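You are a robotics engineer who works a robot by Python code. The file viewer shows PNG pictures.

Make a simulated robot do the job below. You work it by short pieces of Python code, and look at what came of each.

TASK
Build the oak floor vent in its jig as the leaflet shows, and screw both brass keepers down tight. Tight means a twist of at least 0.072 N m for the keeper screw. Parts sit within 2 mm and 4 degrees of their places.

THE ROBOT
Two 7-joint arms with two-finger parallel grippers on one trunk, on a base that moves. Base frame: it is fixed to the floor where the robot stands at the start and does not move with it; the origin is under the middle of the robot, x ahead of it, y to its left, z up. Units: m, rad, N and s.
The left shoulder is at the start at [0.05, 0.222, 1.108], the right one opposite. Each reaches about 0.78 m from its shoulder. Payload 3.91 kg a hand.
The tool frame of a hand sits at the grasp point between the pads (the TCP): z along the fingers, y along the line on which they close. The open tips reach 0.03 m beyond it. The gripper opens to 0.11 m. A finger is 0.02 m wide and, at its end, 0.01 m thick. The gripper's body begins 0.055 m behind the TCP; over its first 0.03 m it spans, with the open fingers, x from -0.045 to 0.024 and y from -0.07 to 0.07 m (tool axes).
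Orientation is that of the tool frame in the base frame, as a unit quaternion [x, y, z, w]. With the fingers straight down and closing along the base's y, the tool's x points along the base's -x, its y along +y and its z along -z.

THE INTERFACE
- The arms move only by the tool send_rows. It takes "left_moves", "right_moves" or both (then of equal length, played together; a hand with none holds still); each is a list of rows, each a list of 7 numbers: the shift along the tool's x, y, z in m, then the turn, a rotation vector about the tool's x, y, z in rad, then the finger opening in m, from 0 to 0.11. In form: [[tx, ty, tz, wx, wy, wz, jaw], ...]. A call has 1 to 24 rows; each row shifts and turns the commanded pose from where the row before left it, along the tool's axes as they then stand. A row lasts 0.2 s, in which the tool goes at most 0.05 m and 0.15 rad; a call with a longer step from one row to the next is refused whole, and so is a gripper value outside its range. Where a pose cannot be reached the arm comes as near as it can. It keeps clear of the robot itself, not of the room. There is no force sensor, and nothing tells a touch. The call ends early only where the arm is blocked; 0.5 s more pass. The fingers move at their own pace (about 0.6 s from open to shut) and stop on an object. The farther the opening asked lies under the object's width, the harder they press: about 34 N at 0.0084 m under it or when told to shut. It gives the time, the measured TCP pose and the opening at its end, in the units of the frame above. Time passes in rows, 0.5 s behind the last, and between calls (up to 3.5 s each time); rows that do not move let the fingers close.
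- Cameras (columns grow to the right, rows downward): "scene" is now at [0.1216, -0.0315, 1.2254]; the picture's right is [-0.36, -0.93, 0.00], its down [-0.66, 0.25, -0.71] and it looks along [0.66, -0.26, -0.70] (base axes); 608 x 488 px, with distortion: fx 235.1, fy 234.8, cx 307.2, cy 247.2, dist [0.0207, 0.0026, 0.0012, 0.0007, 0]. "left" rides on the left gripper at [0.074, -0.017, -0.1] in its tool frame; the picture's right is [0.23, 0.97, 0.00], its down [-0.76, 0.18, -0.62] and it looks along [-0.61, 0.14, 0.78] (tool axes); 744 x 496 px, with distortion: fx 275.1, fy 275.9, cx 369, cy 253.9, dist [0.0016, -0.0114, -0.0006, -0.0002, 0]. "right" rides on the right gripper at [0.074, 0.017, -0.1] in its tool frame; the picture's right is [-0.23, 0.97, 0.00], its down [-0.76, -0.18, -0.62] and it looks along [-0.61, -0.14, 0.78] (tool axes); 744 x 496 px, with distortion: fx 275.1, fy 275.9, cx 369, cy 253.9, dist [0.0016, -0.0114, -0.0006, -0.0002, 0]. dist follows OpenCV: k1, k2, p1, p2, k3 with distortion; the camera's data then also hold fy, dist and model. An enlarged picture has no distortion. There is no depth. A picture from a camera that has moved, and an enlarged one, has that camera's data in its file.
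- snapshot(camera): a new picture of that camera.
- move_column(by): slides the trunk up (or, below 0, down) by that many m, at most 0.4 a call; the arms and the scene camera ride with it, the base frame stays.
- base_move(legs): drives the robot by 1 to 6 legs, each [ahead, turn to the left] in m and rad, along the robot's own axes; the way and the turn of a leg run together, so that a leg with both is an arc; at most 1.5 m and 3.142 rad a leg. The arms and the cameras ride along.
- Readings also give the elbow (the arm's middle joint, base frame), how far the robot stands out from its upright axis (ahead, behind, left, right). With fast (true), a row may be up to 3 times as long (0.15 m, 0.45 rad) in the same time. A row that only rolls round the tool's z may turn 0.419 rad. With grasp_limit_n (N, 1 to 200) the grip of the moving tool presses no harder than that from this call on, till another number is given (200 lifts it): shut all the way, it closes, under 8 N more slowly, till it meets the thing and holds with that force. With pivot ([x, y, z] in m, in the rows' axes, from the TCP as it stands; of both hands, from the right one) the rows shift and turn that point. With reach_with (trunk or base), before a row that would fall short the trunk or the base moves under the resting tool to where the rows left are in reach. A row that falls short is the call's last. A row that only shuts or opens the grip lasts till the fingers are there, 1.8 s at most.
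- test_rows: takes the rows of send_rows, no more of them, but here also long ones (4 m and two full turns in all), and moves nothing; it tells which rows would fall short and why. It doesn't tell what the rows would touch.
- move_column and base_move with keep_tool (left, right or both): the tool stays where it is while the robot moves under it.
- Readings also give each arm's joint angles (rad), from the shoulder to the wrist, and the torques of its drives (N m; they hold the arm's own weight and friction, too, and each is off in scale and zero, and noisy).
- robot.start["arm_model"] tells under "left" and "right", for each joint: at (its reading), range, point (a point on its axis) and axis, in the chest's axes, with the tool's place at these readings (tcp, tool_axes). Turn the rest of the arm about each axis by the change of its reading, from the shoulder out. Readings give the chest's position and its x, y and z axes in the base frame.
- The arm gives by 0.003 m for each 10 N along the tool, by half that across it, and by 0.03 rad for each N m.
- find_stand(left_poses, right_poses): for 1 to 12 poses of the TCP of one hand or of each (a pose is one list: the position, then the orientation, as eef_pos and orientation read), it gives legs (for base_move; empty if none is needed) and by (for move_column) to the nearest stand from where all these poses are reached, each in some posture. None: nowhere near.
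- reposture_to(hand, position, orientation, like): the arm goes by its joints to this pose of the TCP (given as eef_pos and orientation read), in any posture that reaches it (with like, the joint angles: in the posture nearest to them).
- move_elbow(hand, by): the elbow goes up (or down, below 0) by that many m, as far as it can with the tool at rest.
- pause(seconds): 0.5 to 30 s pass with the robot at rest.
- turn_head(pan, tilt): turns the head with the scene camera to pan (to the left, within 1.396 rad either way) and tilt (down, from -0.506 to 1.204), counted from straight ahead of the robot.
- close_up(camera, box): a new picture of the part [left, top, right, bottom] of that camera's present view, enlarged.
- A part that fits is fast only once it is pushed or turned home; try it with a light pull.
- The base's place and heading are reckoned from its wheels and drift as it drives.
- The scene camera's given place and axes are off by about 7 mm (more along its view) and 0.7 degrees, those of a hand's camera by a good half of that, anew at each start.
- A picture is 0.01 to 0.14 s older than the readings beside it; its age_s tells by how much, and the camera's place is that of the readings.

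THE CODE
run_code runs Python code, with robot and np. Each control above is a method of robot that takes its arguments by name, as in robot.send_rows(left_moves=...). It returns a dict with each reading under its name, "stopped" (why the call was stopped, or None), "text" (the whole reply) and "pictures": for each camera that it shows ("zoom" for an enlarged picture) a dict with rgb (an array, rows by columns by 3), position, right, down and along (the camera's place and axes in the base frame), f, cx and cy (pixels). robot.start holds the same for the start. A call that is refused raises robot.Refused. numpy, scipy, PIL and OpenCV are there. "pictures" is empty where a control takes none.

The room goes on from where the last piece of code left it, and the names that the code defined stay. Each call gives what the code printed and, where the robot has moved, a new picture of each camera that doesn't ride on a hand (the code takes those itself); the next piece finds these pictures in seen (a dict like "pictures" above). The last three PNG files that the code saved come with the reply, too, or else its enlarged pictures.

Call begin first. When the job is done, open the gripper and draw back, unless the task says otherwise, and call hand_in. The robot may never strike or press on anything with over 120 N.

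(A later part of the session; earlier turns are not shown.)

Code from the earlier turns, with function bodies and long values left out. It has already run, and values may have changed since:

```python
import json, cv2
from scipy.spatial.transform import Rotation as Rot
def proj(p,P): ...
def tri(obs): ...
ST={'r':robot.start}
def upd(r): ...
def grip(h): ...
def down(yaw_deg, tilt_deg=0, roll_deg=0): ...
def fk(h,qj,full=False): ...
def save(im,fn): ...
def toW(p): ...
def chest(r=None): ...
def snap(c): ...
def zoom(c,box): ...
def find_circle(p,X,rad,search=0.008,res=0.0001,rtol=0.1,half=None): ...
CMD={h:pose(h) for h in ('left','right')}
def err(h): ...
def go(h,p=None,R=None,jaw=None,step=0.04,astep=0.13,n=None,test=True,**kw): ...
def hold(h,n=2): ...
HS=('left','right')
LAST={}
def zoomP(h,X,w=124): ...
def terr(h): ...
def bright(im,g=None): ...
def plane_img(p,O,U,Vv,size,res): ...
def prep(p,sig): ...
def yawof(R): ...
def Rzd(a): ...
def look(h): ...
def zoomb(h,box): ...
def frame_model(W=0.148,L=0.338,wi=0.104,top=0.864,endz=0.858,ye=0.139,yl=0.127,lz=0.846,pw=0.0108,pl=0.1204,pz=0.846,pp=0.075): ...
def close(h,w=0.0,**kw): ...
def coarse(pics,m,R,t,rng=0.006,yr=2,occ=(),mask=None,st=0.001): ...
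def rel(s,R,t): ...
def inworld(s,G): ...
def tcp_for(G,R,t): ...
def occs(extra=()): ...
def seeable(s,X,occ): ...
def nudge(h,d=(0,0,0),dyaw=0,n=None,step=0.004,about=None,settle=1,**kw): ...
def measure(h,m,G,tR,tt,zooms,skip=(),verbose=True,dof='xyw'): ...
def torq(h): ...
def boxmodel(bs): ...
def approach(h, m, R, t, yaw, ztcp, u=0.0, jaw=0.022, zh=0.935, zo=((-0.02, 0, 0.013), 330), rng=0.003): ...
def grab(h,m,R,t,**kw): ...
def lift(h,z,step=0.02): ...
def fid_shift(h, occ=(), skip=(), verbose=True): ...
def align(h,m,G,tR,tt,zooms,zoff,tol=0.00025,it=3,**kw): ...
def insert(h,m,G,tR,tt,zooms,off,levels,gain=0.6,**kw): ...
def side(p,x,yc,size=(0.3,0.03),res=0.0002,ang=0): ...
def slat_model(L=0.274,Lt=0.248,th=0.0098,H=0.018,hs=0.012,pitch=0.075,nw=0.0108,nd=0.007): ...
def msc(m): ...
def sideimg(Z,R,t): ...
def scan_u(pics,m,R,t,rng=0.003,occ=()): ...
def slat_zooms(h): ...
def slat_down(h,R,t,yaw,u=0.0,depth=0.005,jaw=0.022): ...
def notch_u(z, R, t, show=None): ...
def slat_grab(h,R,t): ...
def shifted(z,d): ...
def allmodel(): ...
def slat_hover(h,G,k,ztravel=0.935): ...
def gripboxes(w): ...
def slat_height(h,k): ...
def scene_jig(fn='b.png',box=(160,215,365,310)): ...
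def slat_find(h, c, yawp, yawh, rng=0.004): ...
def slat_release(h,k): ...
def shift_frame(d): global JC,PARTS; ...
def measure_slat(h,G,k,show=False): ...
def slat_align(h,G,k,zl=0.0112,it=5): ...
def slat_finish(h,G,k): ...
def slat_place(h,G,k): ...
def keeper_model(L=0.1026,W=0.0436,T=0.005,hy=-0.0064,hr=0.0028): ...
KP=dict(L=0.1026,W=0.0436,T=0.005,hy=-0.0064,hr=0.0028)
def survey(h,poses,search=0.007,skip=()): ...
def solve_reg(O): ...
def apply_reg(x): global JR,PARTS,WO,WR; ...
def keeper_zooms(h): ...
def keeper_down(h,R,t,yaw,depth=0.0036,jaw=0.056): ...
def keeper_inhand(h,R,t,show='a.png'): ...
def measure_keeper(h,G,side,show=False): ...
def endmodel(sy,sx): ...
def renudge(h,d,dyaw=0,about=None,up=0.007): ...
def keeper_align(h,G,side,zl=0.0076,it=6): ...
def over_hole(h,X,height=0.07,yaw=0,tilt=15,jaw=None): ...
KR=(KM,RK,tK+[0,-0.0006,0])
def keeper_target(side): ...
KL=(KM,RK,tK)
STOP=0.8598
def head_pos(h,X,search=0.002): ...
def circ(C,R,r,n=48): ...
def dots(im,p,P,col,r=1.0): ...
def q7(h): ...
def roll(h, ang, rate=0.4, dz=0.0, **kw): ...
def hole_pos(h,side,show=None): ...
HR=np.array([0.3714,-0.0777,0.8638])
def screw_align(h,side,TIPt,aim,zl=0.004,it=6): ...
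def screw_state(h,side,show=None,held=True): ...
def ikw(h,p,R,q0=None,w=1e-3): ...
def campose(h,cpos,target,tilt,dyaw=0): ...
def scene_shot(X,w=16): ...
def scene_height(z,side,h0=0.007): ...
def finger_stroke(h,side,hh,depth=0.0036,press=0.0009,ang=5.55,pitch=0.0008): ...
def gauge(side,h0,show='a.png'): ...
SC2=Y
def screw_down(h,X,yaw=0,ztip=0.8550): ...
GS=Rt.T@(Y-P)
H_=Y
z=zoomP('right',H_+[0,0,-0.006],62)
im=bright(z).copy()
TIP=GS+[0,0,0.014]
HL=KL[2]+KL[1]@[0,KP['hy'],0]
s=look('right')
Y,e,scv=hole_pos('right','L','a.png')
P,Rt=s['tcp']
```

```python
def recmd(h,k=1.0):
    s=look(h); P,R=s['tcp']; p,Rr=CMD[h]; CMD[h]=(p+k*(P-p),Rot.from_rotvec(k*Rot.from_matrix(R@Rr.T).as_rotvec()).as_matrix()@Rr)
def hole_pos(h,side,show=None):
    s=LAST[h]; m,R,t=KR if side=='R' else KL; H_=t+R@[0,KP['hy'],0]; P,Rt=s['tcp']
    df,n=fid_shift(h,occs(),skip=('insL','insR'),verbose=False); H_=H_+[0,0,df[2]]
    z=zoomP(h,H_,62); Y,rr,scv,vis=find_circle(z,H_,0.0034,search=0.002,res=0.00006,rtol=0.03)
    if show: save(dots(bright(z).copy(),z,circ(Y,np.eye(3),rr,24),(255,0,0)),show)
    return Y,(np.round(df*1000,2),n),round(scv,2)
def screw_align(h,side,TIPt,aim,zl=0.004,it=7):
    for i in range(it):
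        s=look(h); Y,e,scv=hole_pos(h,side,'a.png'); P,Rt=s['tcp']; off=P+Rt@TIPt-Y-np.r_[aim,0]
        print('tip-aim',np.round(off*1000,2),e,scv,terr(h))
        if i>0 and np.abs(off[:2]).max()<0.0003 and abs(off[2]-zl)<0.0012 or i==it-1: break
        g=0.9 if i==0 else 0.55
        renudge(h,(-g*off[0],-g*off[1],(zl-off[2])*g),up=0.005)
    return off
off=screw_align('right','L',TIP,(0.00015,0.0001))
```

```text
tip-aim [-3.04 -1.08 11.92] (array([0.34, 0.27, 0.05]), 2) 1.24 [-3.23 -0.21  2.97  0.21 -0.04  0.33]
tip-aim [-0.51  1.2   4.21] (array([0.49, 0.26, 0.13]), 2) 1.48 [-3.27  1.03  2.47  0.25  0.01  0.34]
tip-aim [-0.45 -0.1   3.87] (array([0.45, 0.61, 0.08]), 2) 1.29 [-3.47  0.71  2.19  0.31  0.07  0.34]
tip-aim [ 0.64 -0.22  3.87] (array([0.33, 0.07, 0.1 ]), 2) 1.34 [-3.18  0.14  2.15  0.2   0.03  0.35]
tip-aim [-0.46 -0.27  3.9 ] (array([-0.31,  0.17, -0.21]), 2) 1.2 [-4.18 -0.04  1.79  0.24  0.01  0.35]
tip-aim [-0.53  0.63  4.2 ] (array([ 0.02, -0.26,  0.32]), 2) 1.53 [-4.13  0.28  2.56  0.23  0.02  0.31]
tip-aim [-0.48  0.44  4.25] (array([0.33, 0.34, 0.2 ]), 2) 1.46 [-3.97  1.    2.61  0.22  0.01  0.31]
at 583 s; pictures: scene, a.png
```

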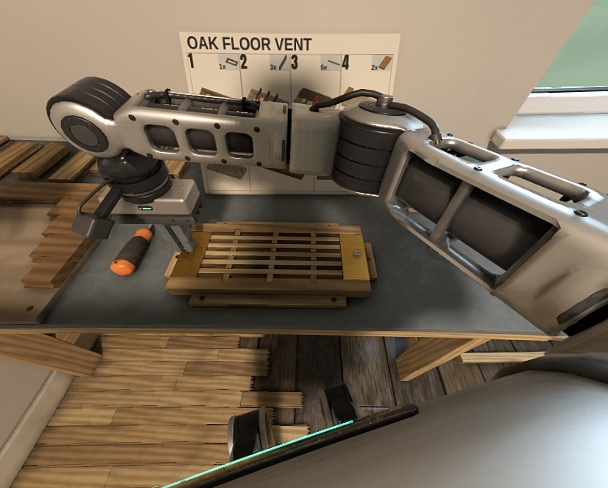

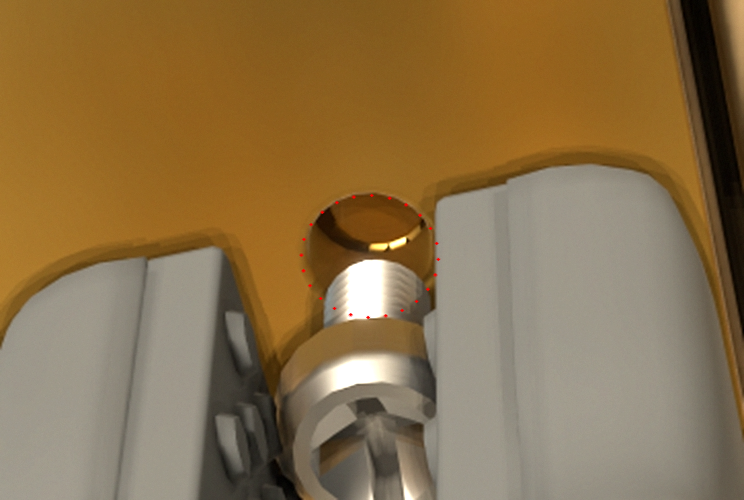

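```python
def screw_state(h,side,show=None):
    s=look(h); P,Rt=s['tcp']; df,n=fid_shift(h,occs(),skip=('insL','insR'),verbose=False)
    Y,z,scv=head_pos(h,P+Rt@GS,search=0.0012)
    print('head above keeper',round((Y[2]-df[2]-0.8638)*1000,2),'xy',np.round((Y-df)[:2]*1000,2),n,'in tool',np.round(Rt.T@(Y-P)*1000,2),round(scv,2),'terr',terr(h),'tq',torq(h),'grip',grip(h))
    if show: save(bright(zoomP(h,Y,100)),show)
    return Y[2]-df[2]-0.8638
recmd('right')
nudge('right',(0.0003,-0.0003,-0.0075),step=0.0012); hh=screw_state('right','L','a.png')
if hh<0.0122:
    nudge('right',(0,0,0.0066-hh),step=0.001); hh=screw_state('right','L','b.png')
```

```text
head above keeper 10.61 xy [372.52 230.48] 2 in tool [ 1.16 -0.05 24.07] 1.45 terr [ 0.06  0.09 -0.48  0.03  0.    0.04] tq [ 8.04 -0.78  6.36  0.53  0.06  0.   -0.03] grip 0.0079
head above keeper 8.72 xy [372.31 230.48] 2 in tool [ 1.17 -0.04 24.07] 1.49 terr [-0.69 -0.3   1.56  0.11  0.14  0.07] tq [ 6.88  0.39  4.44  0.   -0.33  0.12 -0.05] grip 0.0079
at 586 s; pictures: scene, a.png, b.png
```

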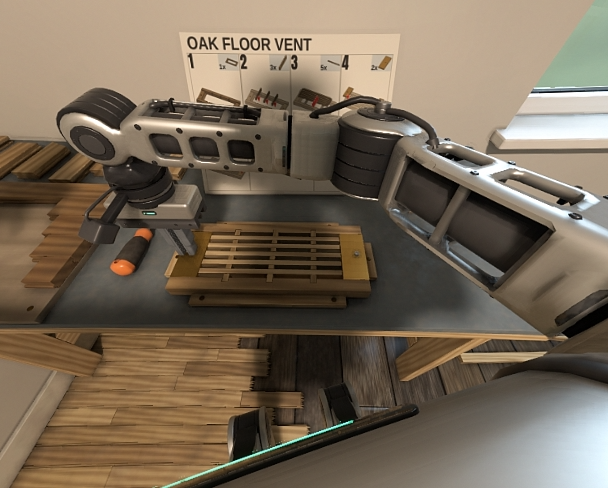

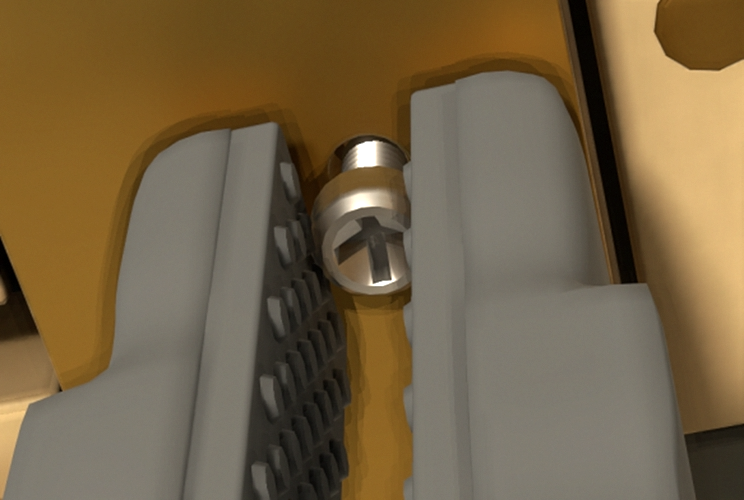

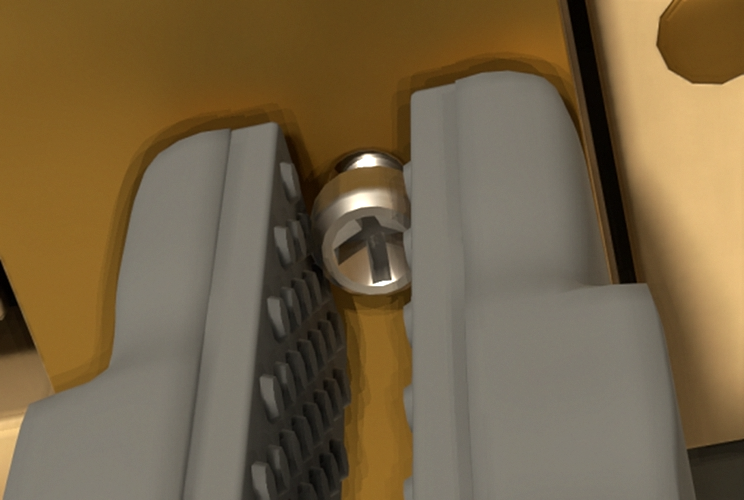

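```python
nudge('right',(0,0,0.0008),step=0.001,settle=0)
nudge('right',(0.0008,0.0003,0),step=0.0005); hh=screw_state('right','L')
nudge('right',(0,0,-0.0008),step=0.0005); hh=screw_state('right','L','a.png')
```

```text
head above keeper 8.78 xy [372.31 230.5 ] 2 in tool [ 1.16 -0.04 24.07] 1.48 terr [-1.47 -0.66  0.92  0.18  0.11  0.1 ] tq [ 7.1   0.76  4.67  0.1  -0.26 -0.59 -0.06] grip 0.0079
head above keeper 8.78 xy [372.32 230.48] 2 in tool [ 1.17 -0.05 24.07] 1.49 terr [-1.52 -0.5   1.74  0.15  0.16  0.06] tq [ 7.05 -0.07  4.35 -0.1  -0.34  0.11 -0.04] grip 0.0079
at 589 s; pictures: scene, a.png
```

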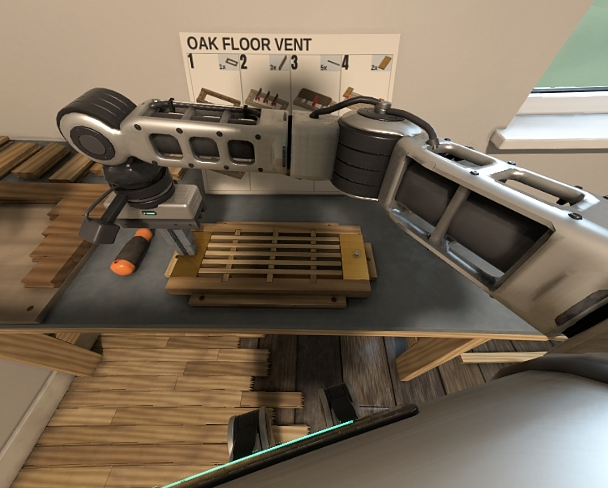

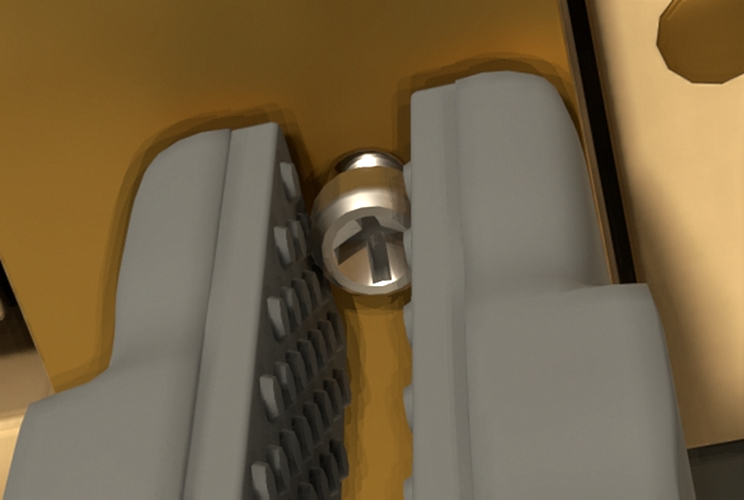

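```python
nudge('right',(-0.0012,-0.0003,0.0012),step=0.001); print(torq('right'))
print(close('right',0.02)); nudge('right',(0,0,0.025),step=0.008)
roll('right',-0.5); hold('right',1)
h1=gauge('L',0.0075,'a.png'); s=look('right'); save(bright(zoomP('right',HL+[0,0,0.006],62)),'b.png')
```

```text
[ 7.01  0.22  4.73  0.4   0.1  -0.61 -0.03]
0.0199
GAUGE head top above keeper 8.46 side 0.91 keeper [0.1  0.18 0.  ] 0.44 (np.float64(0.709), 310)
at 593 s; pictures: scene, a.png, b.png
```

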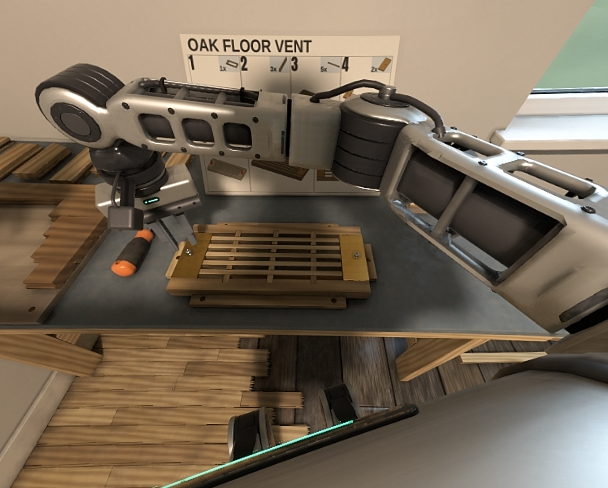

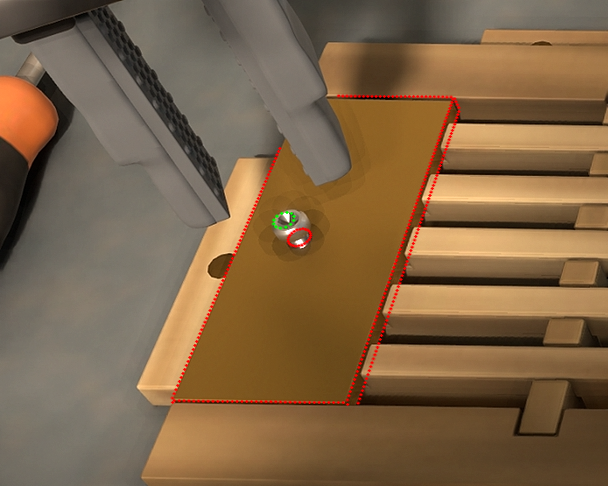

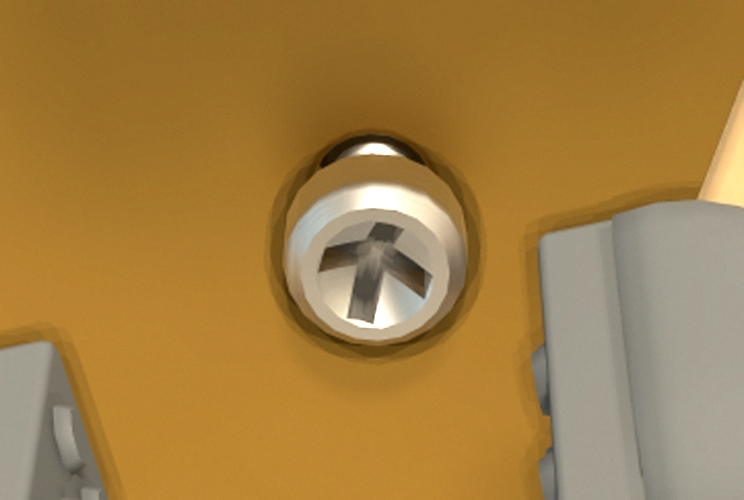

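```python
def finger_stroke(h,side,hh,depth=0.0036,press=0.0005,ang=5.55,pitch=0.0008):
    m,R,t=KR if side=='R' else KL; H_=t+R@[0,KP['hy'],0]
    X=np.r_[H_[:2],0.8638+hh]; zt=X[2]-depth+0.03
    roll(h,-2.76-q7(h))
    s=look(h); Y,z,scv=head_pos(h,X); P,Rt=s['tcp']
    nudge(h,np.r_[(Y-P)[:2],zt+0.004-P[2]],step=0.005,settle=0); nudge(h,(0,0,-0.004),step=0.002)
    for i in range(4):
        s=look(h); Y,z,scv=head_pos(h,X); P,Rt=s['tcp']; g=Rt.T@(Y-P); dz=zt-P[2]
        print('  in tool',np.round(g*1000,2),round(scv,2),'tq',torq(h))
        if np.abs(g[:2]).max()<0.0005 and abs(dz)<0.0006 or i==3: break
        renudge(h,0.5*(Rt@np.r_[g[:2],0]+[0,0,dz]),up=0.004)
    print('  grip',close(h)); nudge(h,(0,0,-press),step=0.001); print('  tq',torq(h))
    for i in range(3):
        roll(h,ang/3,dz=pitch*ang/3/2/np.pi); print('  q7',q7(h),'tq',torq(h),'err',np.round(err(h),2))
    nudge(h,(0,0,press*0.7),step=0.001)
    close(h,0.02); nudge(h,(0,0,0.025),step=0.008)
    roll(h,-1.65); hold(h,1)
finger_stroke('right','L',0.008,depth=0.004,press=0.0008); h2=gauge('L',0.0075); s=look('right'); save(bright(zoomP('right',HL+[0,0,0.006],62)),'b.png')
```

```text
in tool [-0.66  0.77 26.38] 1.48 tq [ 8.1  -0.15  6.48  0.24  0.03  0.01 -0.03]
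  in tool [-0.53 -0.85 26.99] 1.37 tq [ 8.01 -0.04  6.5   0.1   0.04  0.03 -0.02]
  in tool [ 0.09  0.23 25.42] 1.4 tq [ 8.16 -0.14  6.49  0.38  0.02  0.04 -0.03]
  grip 0.0076
  tq [ 7.67 -0.43  5.77  0.25  0.03  0.08 -0.03]
  q7 -0.895 tq [ 7.57  0.56  5.9   0.47  0.12 -0.7   0.  ] err [-1.08  0.58 -0.83  0.08 -0.3   0.09]
  q7 0.941 tq [ 8.98 -0.69  7.07  0.69  0.   -0.01 -0.1 ] err [-0.67  0.6  -0.79 -0.07 -0.06 -0.03]
  q7 2.773 tq [ 8.48 -0.11  6.86  1.45 -0.02 -0.71  0.01] err [-0.57 -0.42 -0.85  0.14 -0.31  0.37]
GAUGE head top above keeper 7.21 side 0.18 keeper [0.3  0.13 0.  ] 0.38 (np.float64(0.709), 309)
at 618 s; pictures: scene, a.png, b.png
```

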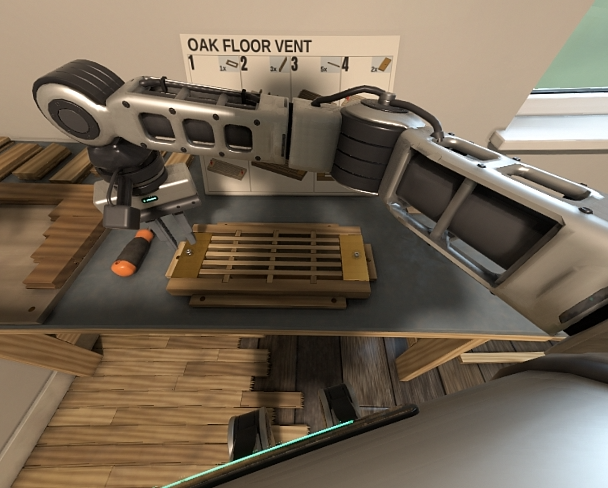

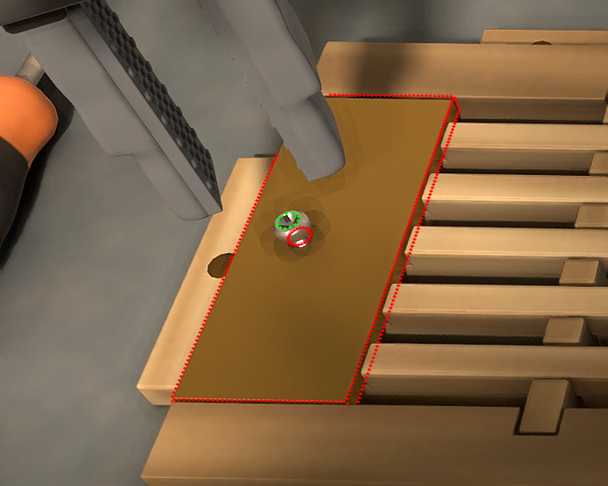

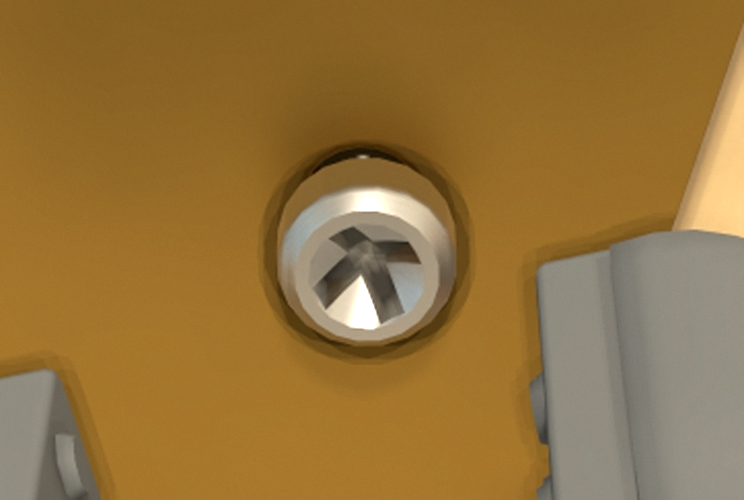

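```python
finger_stroke('right','L',0.0073,depth=0.0036,press=0.0008); h3=gauge('L',0.0066)
finger_stroke('right','L',h3,depth=0.0036,press=0.0006); h4=gauge('L',h3-0.0007); s=look('right'); save(bright(zoomP('right',HL+[0,0,0.006],62)),'b.png')
```

```text
in tool [-1.05 -1.19 27.66] 1.39 tq [ 8.09 -0.56  6.39  0.45  0.01  0.02 -0.04]
  in tool [ 0.29  0.04 26.03] 1.38 tq [ 8.21 -0.41  6.5   0.49  0.01  0.02 -0.02]
  grip 0.0076
  tq [ 7.52 -0.37  5.57  0.48  0.04  0.04 -0.03]
  q7 -0.913 tq [ 7.05 -0.45  5.81  0.57  0.02 -0.11 -0.03] err [ 0.48 -0.38 -0.84  0.02  0.06  0.29]
  q7 0.918 tq [ 7.4  -0.88  5.05  1.13  0.02  0.06 -0.12] err [ 0.58 -0.36 -0.8  -0.17 -0.12  0.14]
  q7 2.751 tq [ 7.12 -2.24  5.81  1.78  0.4  -0.32  0.01] err [ 0.51 -0.48 -0.77 -0.11 -0.32  0.4 ]
GAUGE head top above keeper 7.17 side -0.46 keeper [0.28 0.14 0.  ] 0.38 (np.float64(0.709), 309)
  in tool [-0.32 -1.29 26.81] 1.37 tq [ 8.22 -0.06  6.46  0.36  0.02  0.02 -0.03]
  in tool [ 0.21 -0.37 26.16] 1.4 tq [ 8.24 -0.42  6.47  0.34  0.02  0.03 -0.03]
  grip 0.0075
  tq [ 8.1  -0.2   6.08  0.11 -0.06 -0.12 -0.04]
  q7 -0.902 tq [ 7.79 -0.76  6.53  0.29 -0.02 -0.04 -0.02] err [ 1.45 -1.12  1.01 -0.24 -0.13  0.68]
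  q7 0.939 tq [ 8.15 -1.02  7.    1.1  -0.12  0.95  0.  ] err [ 1.45 -1.12  1.05 -0.27 -0.17  0.36]
  q7 2.763 tq [ 7.78 -2.29  6.52  1.45  0.04  0.61 -0.02] err [ 1.39 -0.93  1.18 -0.63 -0.07  0.31]
GAUGE head top above keeper 5.96 side 0.13 keeper [0.39 0.24 0.  ] 0.35 (np.float64(0.707), 300)
at 661 s; pictures: scene, a.png, b.png
```

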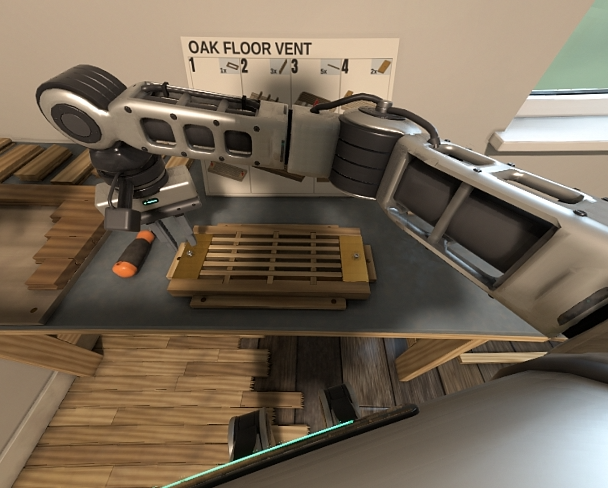

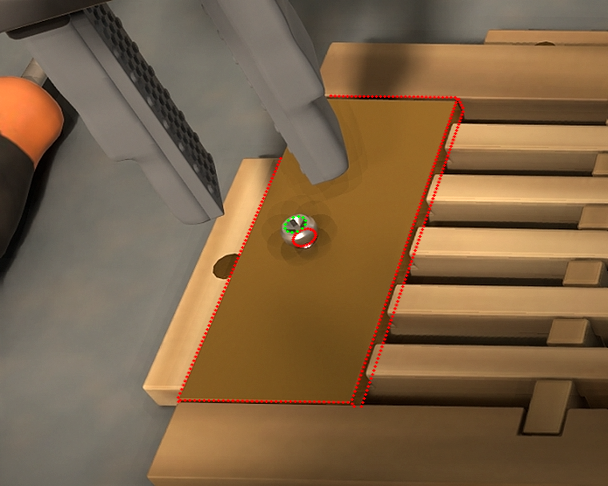

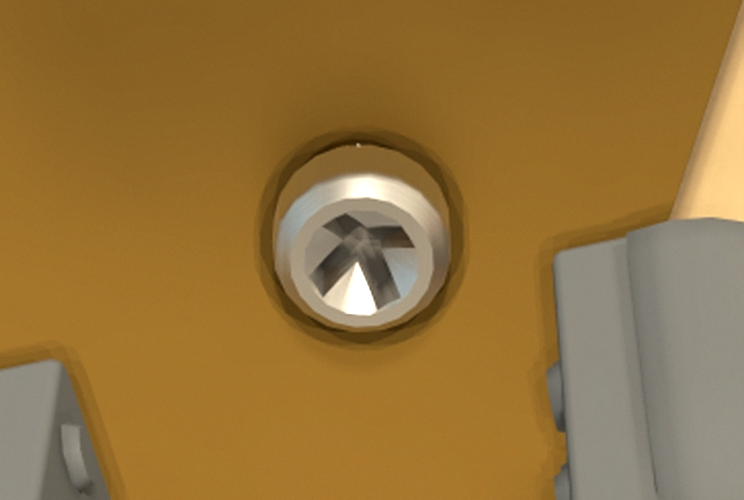

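```python
finger_stroke('right','L',0.0062,depth=0.0034,press=0.0006); h5=gauge('L',0.0054,None)
recmd('right'); lift('right',0.97); print(go('right',(0.40,-0.15,1.0),down(0)))
print(go('left',(0.45,0.345,0.96),down(0,12),jaw=0.08)); hold('left'); d1=look('left'); save(d1,'a.png')
DZ1=[zoomP('left',X,w) for X,w in (((0.385,0.342,0.857),260),((0.48,0.345,0.85),200),((0.52,0.346,0.85),62))]
print(go('left',(0.43,0.35,0.93),down(88,-25),jaw=0.11)); hold('left'); d2=look('left'); save(d2,'b.png')
DZ2=[zoomP('left',X,w) for X,w in (((0.385,0.342,0.857),260),((0.48,0.345,0.85),200),((0.52,0.346,0.85),62))]
save(np.vstack([np.hstack([bright(z) for z in Z[::2]]) for Z in (DZ1,DZ2)]),'c.png')
```

```text
in tool [ 0.27  0.1  26.27] 1.45 tq [ 8.01  0.1   6.38  0.45  0.02  0.03 -0.05]
  grip 0.0076
  tq [ 7.53 -0.3   5.82  0.47  0.08  0.11 -0.06]
  q7 -0.908 tq [ 7.89 -0.81  6.57  0.69 -0.11 -0.06 -0.02] err [ 0.67 -1.76  1.21 -0.09  0.08  0.42]
  q7 0.92 tq [ 7.94 -1.12  6.36  1.17 -0.06 -0.14 -0.01] err [ 0.33 -1.65  1.25 -0.22 -0.02  0.77]
  q7 2.752 tq [ 9.63 -1.58  7.44  2.21 -0.04 -0.07  0.02] err [ 0.33 -1.34  1.18 -0.12 -0.06  0.57]
GAUGE head top above keeper 6.54 side 0.42 keeper [-0.09  0.07  0.  ] 0.41 (np.float64(0.695), 306)
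[ 0.85 -0.53  2.7   0.15 -0.21 -0.03]
[ 0.34 -0.86  0.6  -0.07  0.29  0.24]
[-0.77  1.28  0.2   0.08 -0.11  0.39]
at 692 s; pictures: scene, a.png, b.png, c.png
```

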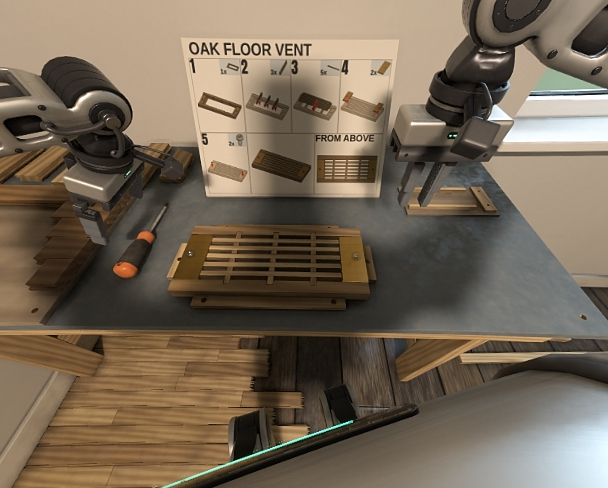

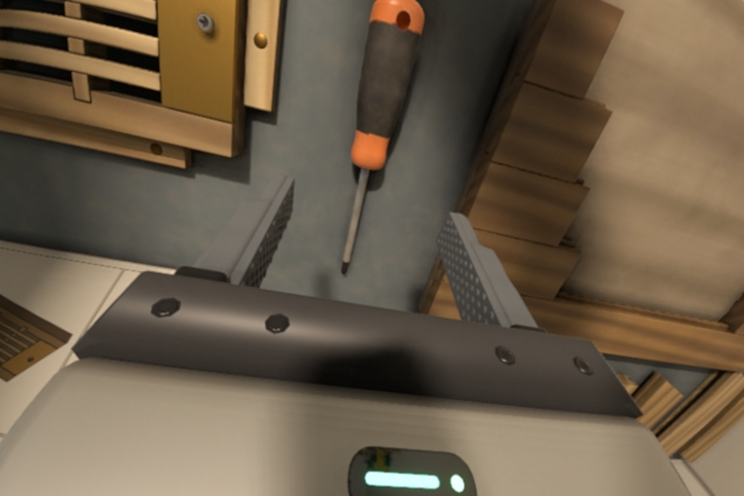

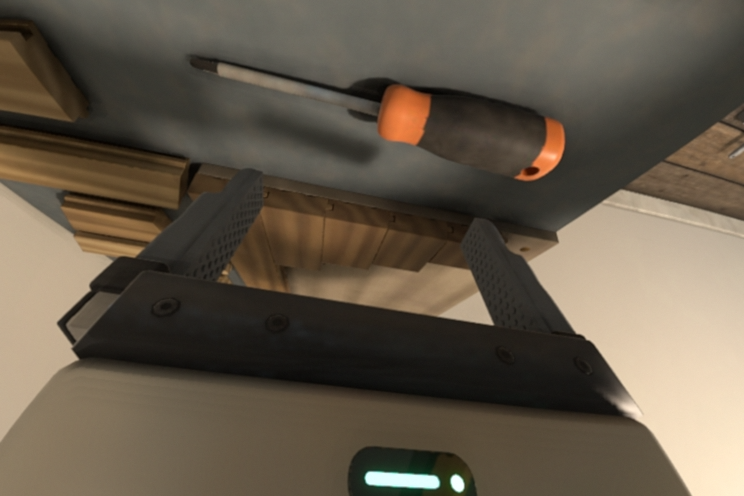

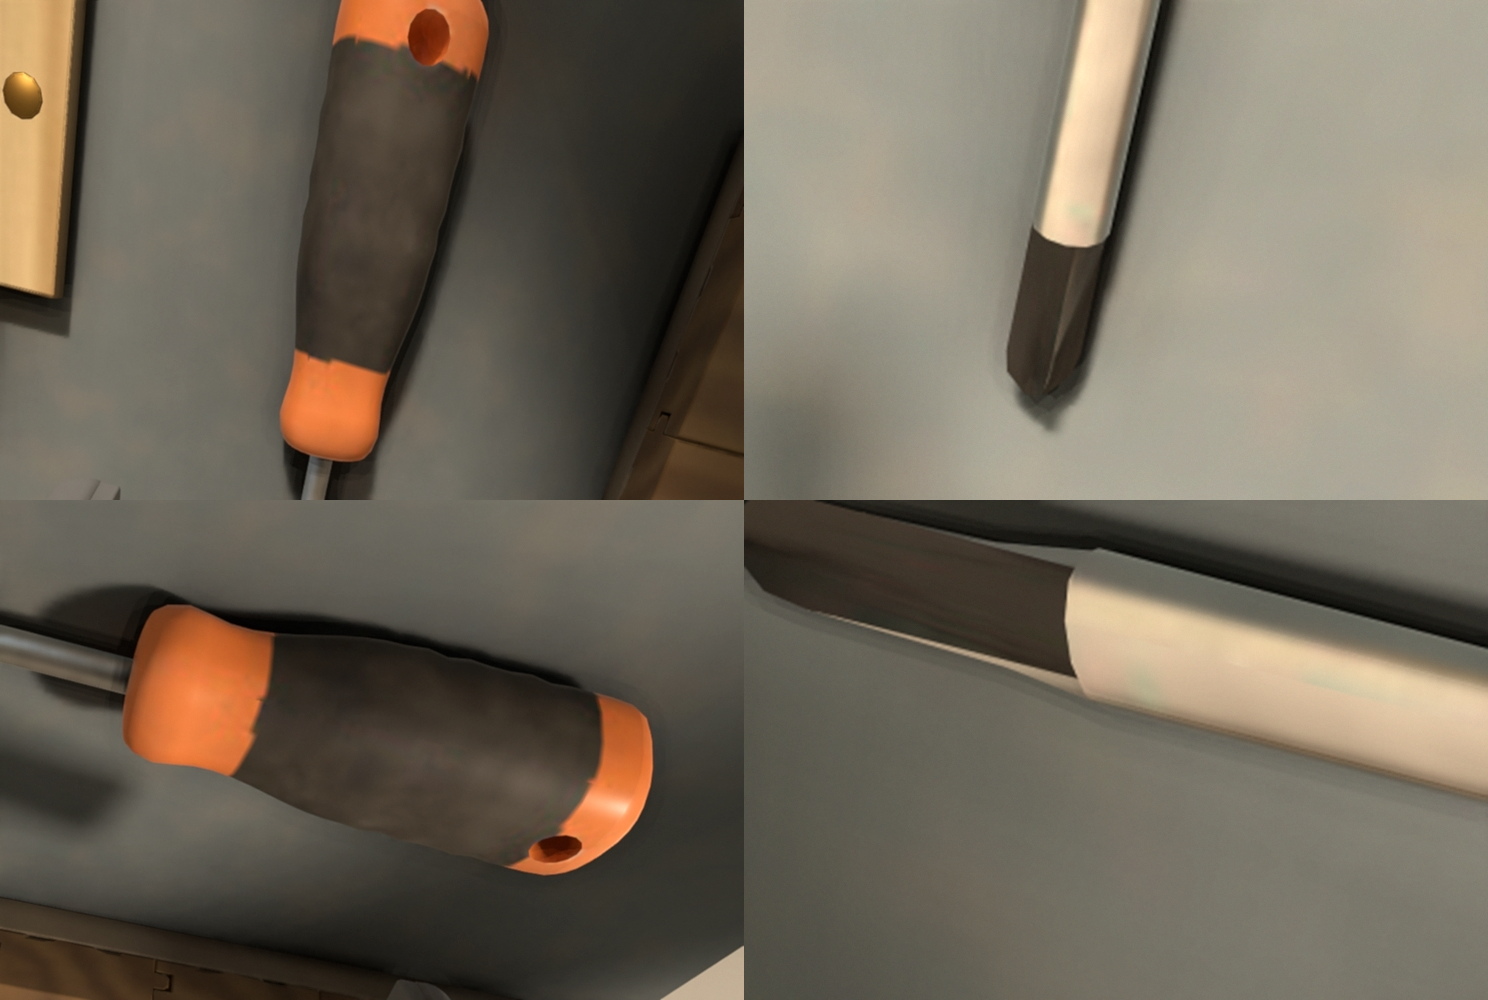

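```python
Ttip,e=tri([(DZ1[2],298,403),(d2,188,61)]); print(Ttip,e)
Tb,e=tri([(DZ1[2],327,233),(DZ2[2],350,124)]); print(Tb,e)
Th,e=tri([(DZ1[0],319,455),(DZ2[0],140,180)]); print(Th,e)
ax=(Tb-Th)/np.linalg.norm(Tb-Th); print(ax,np.degrees(np.arcsin(ax[2])),np.degrees(np.arctan2(ax[1],ax[0])))
def along(p,O,ax,size=(0.22,0.05),res=0.0002):
    v=p['position']-O; v-=ax*(v@ax); v/=np.linalg.norm(v); w=np.cross(v,ax)
    im=bright(plane_img(p,O,ax,w,size,res)).copy(); H,W=im.shape[:2]
    for s_ in np.arange(-0.1,0.111,0.01): cv2.line(im,(int(W/2+s_/res),0),(int(W/2+s_/res),8),(0,255,255),1); cv2.putText(im,f'{s_*1000:.0f}',(int(W/2+s_/res)-10,20),cv2.FONT_HERSHEY_SIMPLEX,0.35,(0,255,255),1)
    for t_ in (-0.015,0,0.015):
        for u in range(0,W,10): im[int(H/2+t_/res),u]=(255,0,0)
    return im
save(np.vstack([along(p,Th,ax) for p in (d1,DZ1[0],d2,DZ2[0])]),'a.png')
```

```text
[0.5385 0.3437 0.8438] [array([-1.2,  4.4]), array([ 0.8, -0. ])]
[0.5212 0.3428 0.846 ] [array([-0.1,  0.5]), array([ 1., -0.])]
[0.4333 0.3399 0.8543] [array([-0.4, -3.4]), array([-4.6,  0.9])]
[ 0.995   0.0332 -0.0939] -5.387085218674836 1.9131844691646065
at 692 s; pictures: a.png
```

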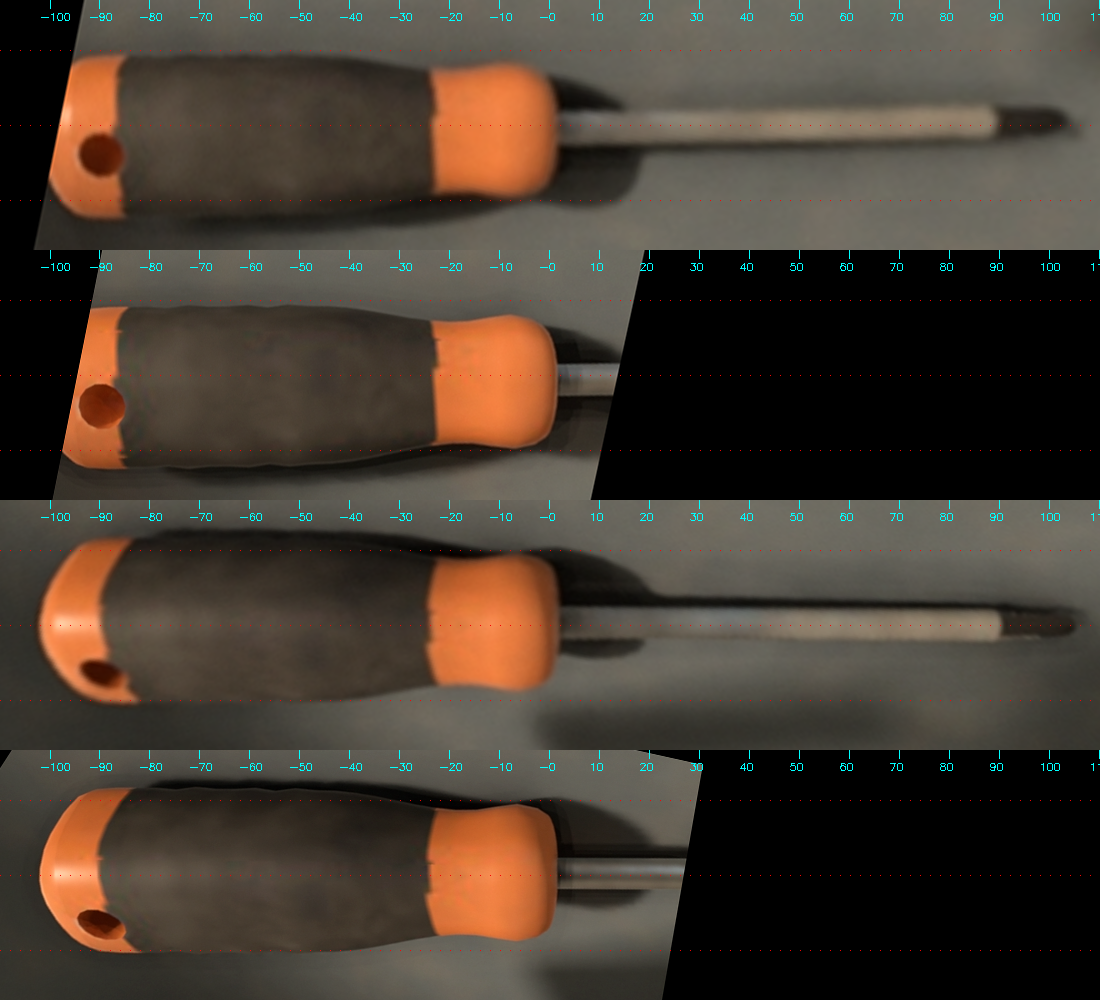

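```python
DO=np.array([0.4333,0.3409,0.8529]); DRp=down(0.8,3.9); DAX=-DRp[:,0]
print(go('left',(0.42,0.34,0.96),down(0.8,3.9),jaw=0.05))
cz0=chest()[0]
r=upd(robot.move_column(by=0.11)); print(r['stopped'],r['trunk travel left (down, up)'],chest())
for h in HS:
    CMD[h]=(CMD[h][0]+[0,0,0.11],CMD[h][1]); print(h,err(h),ST['r'][h+'_joint angles'])
for AXp in ((0.40,0.10),(0.42,0.15),(0.38,0.05)):
  for yaw in (100,120,140):
    RL=down(yaw,90); pl=np.r_[AXp,1.023]-0.02*RL[:,2]
    qq,e,ea=ikw('left',pl,RL,np.array([1.7,0.9,-1.6,1.8,-1.5,1.5,0.0])); c,C=chest(); pts=fk('left',qq,True)[2]
    print(AXp,yaw,np.round(qq,2),round(e,4),round(ea,3),'elbow',c+C@pts[3])
  print('  right',[np.round(x,3) for x in ikw('right',np.r_[AXp,1.08],down(30))])
for X in (HL,HR): print([np.round(x,3) for x in ikw('right',np.r_[X[:2],1.046],down(0))])
print([np.round(x,3) for x in ikw('left',(0.415,0.34,0.874),DRp)])
```

```text
[-0.39  1.02 -0.2  -0.12  0.13 -0.26]
None [-0.456, 0.027] (array([ 0.0006, -0.    ,  1.2144]), array([[ 0.9646, -0.2638,  0.0002],
       [ 0.2638,  0.9646,  0.0001],
       [-0.0002,  0.    ,  1.    ]]))
left [ 0.1226  1.3847 -1.     -0.001   0.1538 -0.0342] [1.672, 0.709, -1.574, 1.48, -1.466, 1.7, -2.618]
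right [ 0.4696  0.7169  1.      0.      0.     -0.0283] [1.625, 1.131, -1.304, 2.168, 1.772, -1.819, 1.332]
(0.4, 0.1) 100 [ 0.55  0.56 -0.76  1.65 -0.88  0.99 -1.42] 0.0 0.0 elbow [0.0943 0.4086 1.0014]
(0.4, 0.1) 120 [ 0.35  0.64 -0.71  1.94 -1.15  0.55 -1.23] 0.0 0.0 elbow [0.041  0.4143 0.9874]
(0.4, 0.1) 140 [ 1.05  0.85 -1.74  2.15 -1.1  -0.51 -1.02] 0.0 0.0 elbow [0.1092 0.4789 1.1066]
  right [array([ 1.607,  0.281, -1.432,  1.666,  1.62 , -1.715,  1.135]), np.float64(0.0), np.float64(0.0)]
(0.42, 0.15) 100 [ 0.61  0.59 -0.73  1.5  -0.8   1.13 -1.49] 0.0 0.0 elbow [0.1018 0.4191 1.0149]
(0.42, 0.15) 120 [ 0.35  0.64 -0.57  1.82 -1.04  0.72 -1.31] 0.0 0.0 elbow [0.0412 0.4169 0.9897]
(0.42, 0.15) 140 [ 0.91  0.96 -1.51  2.06 -1.44 -0.31 -0.68] 0.0 0.0 elbow [0.0724 0.4909 1.101 ]
  right [array([ 1.622,  0.111, -1.453,  1.402,  1.6  , -1.701,  1.04 ]), np.float64(0.0), np.float64(0.0)]
(0.38, 0.05) 100 [ 0.52  0.52 -0.82  1.76 -0.99  0.86 -1.35] 0.0 0.0 elbow [0.0927 0.3959 0.9906]
(0.38, 0.05) 120 [ 0.42  0.64 -0.92  2.03 -1.31  0.34 -1.08] 0.0 0.0 elbow [0.055  0.4163 0.9928]
(0.38, 0.05) 140 [ 1.07  0.71 -1.83  2.2  -0.93 -0.68 -1.23] 0.0 0.0 elbow [0.143  0.454  1.0948]
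  right [array([ 1.594,  0.443, -1.409,  1.893,  1.645, -1.727,  1.201]), np.float64(0.0), np.float64(0.0)]
[array([ 1.578, -0.168, -1.503,  1.192,  1.553, -1.635,  1.627]), np.float64(0.0), np.float64(0.0)]
[array([ 1.499,  0.911, -1.407,  2.236,  1.602, -1.682,  1.59 ]), np.float64(0.0), np.float64(0.0)]
[array([ 1.336,  0.66 , -1.71 ,  1.383, -1.673,  1.32 , -2.646]), np.float64(0.0), np.float64(0.0)]
at 697 s; pictures: scene
```

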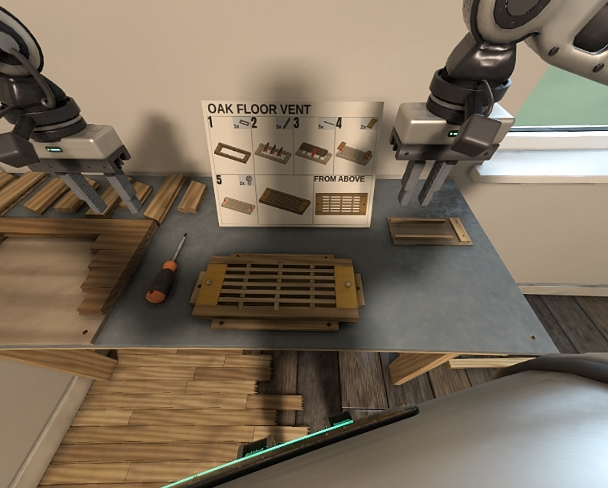

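```python
A_=DO-0.018*DAX; PG=A_-0.02*DRp[:,2]; print(PG)
print(go('left',PG-0.05*DRp[:,2],DRp,jaw=0.046)); print(go('left',PG-0.015*DRp[:,2],step=0.012)); print(go('left',PG,step=0.005)); hold('left',1)
s=look('left'); print(terr('left'))
def driver_pts(O,ax):
    R=Rot.align_vectors([ax],[[0,0,1]])[0].as_matrix()
    return np.vstack([circ(O+ax*s_,R,r_,24) for s_,r_ in ((-0.09,0.016),(-0.045,0.016),(-0.018,0.0125),(-0.008,0.0132),(0.01,0.003),(0.05,0.003),(0.09,0.003))]+[[O+ax*0.105]])
im=bright(s).copy(); save(dots(im,s,driver_pts(DO,DAX),(0,255,0)),'a.png')
```

```text
[0.4167 0.3407 0.8741]
[ 0.14  0.29  1.24 -0.    0.15 -0.03]
[ 0.87  2.64 -0.74 -0.    0.15 -0.03]
[ 0.2   0.99 -0.08 -0.    0.15 -0.03]
[-0.31  0.97  0.89  0.01  0.15  0.01]
at 701 s; pictures: scene, a.png
```

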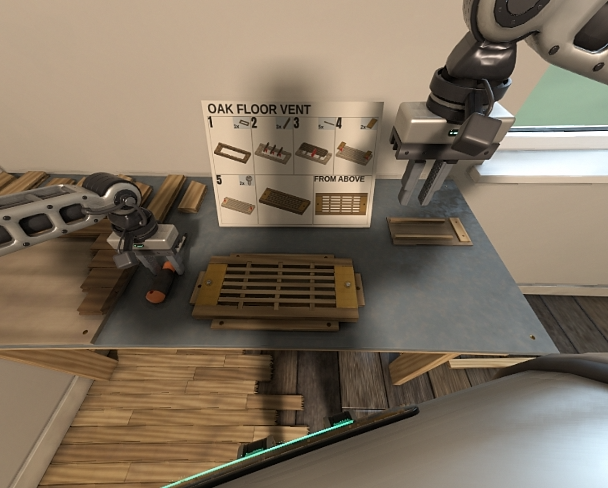

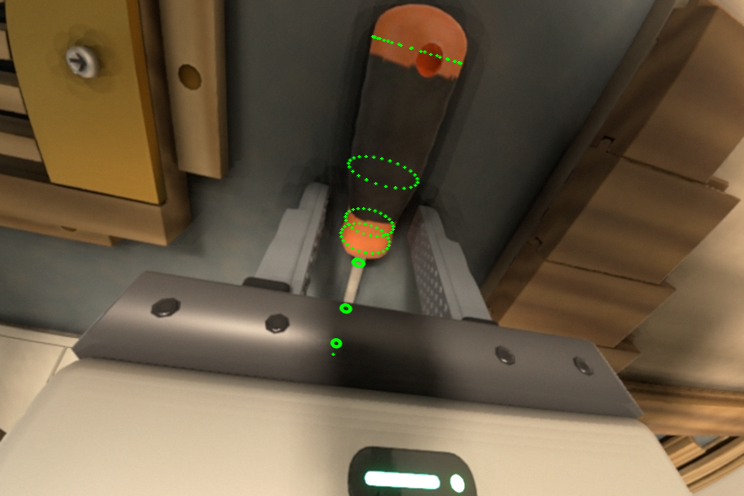

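```python
nudge('left',(0,-0.0006,0))
print(close('left')); s=look('left'); sL0=s; PL0=CMD['left']; P,Rt=s['tcp']; PLT=(P.copy(),Rt.copy())
DL=(Rt.T@(DO-P),Rt.T@DAX); print(DL)
nudge('left',(0,0,0.04),step=0.008); hold('left',2); s=look('left'); P,Rt=s['tcp']; print(grip('left'))
save(np.vstack([dots(bright(x_).copy(),x_,driver_pts(x_['tcp'][0]+x_['tcp'][1]@DL[0],x_['tcp'][1]@DL[1]),(0,255,0))[:330,200:560] for x_ in (sL0,s)]),'a.png')
```

```text
0.0261
(array([-0.0178,  0.0003,  0.0212]), array([-1.    ,  0.0004, -0.0021]))
0.0261
at 704 s; pictures: scene, a.png
```

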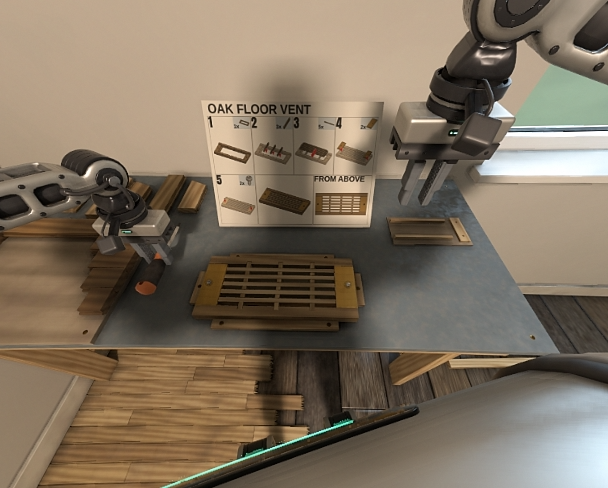

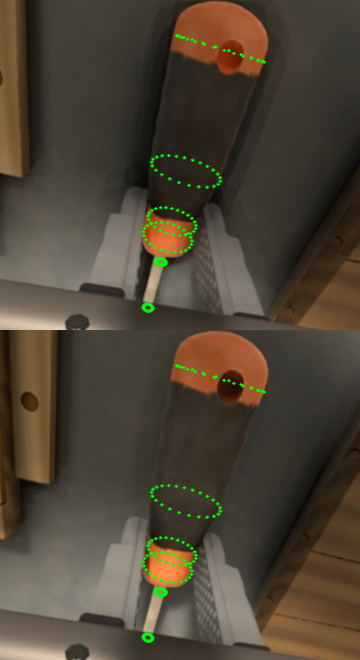

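```python
def st(h): print(h,ST['r'][h+'_joint angles'],'elbow',toW(ST['r'][h+'_elbow']),'chest',chest()[0],np.round(err(h),2))
go('left',(0.41,0.33,1.05),down(0.8,3.9),step=0.03); st('left')
go('left',(0.41,0.30,1.05),down(100,0),astep=0.11); st('left')
go('left',(0.41,0.22,1.05),down(100,45),astep=0.1); st('left')
AXP=np.array([0.41,0.12])
RL=down(100,90); pl=np.r_[AXP,1.025]-0.0212*RL[:,2]
go('left',pl,RL,astep=0.1); hold('left'); st('left')
s=look('left'); P,Rt=s['tcp']; O_,ax_=P+Rt@DL[0],Rt@DL[1]; print(O_,ax_)
save(dots(bright(s).copy(),s,driver_pts(O_,ax_),(0,255,0)),'a.png')
```

```text
left [1.621, 0.733, -1.566, 1.557, -1.496, 1.669, -2.566] elbow [0.1692 0.4684 1.23  ] chest [0.0006 0.0012 1.2151] [-0.76  1.47  0.2  -0.    0.15 -0.03]
left [1.665, 0.712, -1.618, 1.648, -1.497, 1.581, -0.726] elbow [0.1748 0.4657 1.2374] chest [0.0011 0.     1.2134] [-0.04  0.74 -1.6   0.    0.    0.35]
left [1.333, 0.862, -1.344, 1.702, -1.091, 1.129, -0.967] elbow [0.128  0.4842 1.1701] chest [ 0.001  -0.0001  1.2135] [-0.03 -0.4   1.3  -0.14  0.01  0.31]
left [0.768, 0.698, -1.044, 1.587, -0.555, 0.923, -1.621] elbow [0.1093 0.4433 1.0481] chest [0.0005 0.     1.215 ] [2.25 1.54 0.9  0.08 0.14 0.11]
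[0.4107 0.1212 1.0084] [-0.0027  0.0029 -1.    ]
at 714 s; pictures: scene, a.png
```

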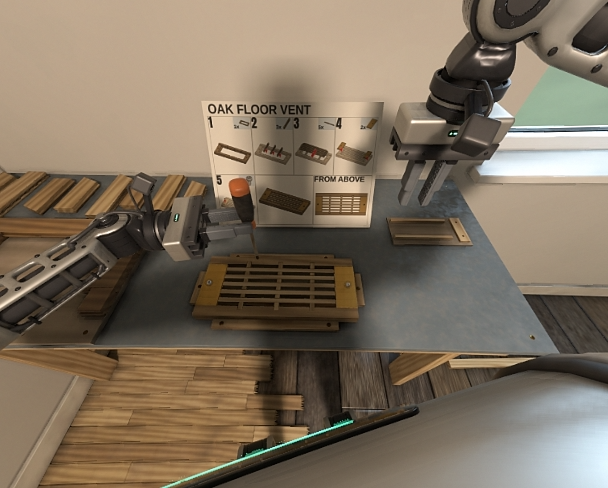

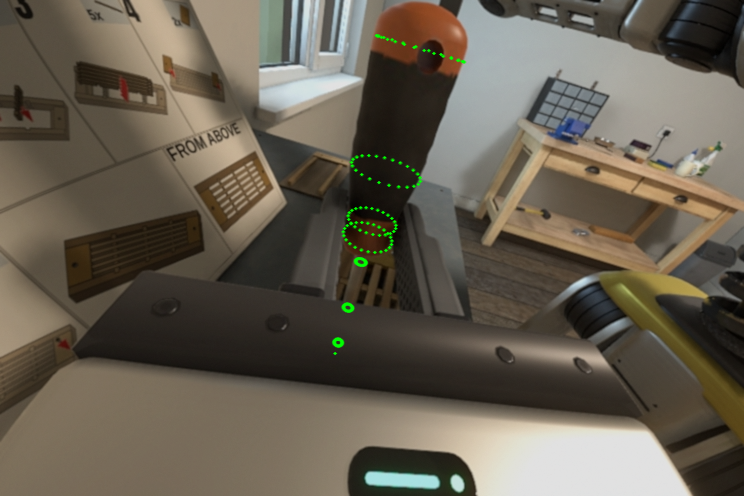

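```python
RR=down(10); ZG=O_[2]+0.075
go('right',(0.35,-0.05,ZG+0.005),RR,jaw=0.06); go('right',np.r_[O_[:2],ZG+0.005]+RR[:,0]*0.06,RR,step=0.03); hold('right'); st('right')
s=look('right'); save(dots(bright(s).copy(),s,driver_pts(O_,ax_),(0,255,0)),'a.png')
z=zoomP('right',O_+ax_*0.05,200); S=snap('scene'); u,v=proj(S,O_)[0]; zS=zoom('scene',[u-55,v-50,u+55,v+40])
save(np.vstack([along(p,O_,ax_) for p in (s,z,zS)]),'b.png')
```

```text
right [1.648, 0.225, -1.417, 1.761, 1.677, -1.73, 1.642] elbow [ 0.4031 -0.1704  1.2338] chest [0.0003 0.0001 1.2093] [ 3.09 -0.39  2.28 -0.17 -0.28 -0.23]
at 717 s; pictures: scene, a.png, b.png
```

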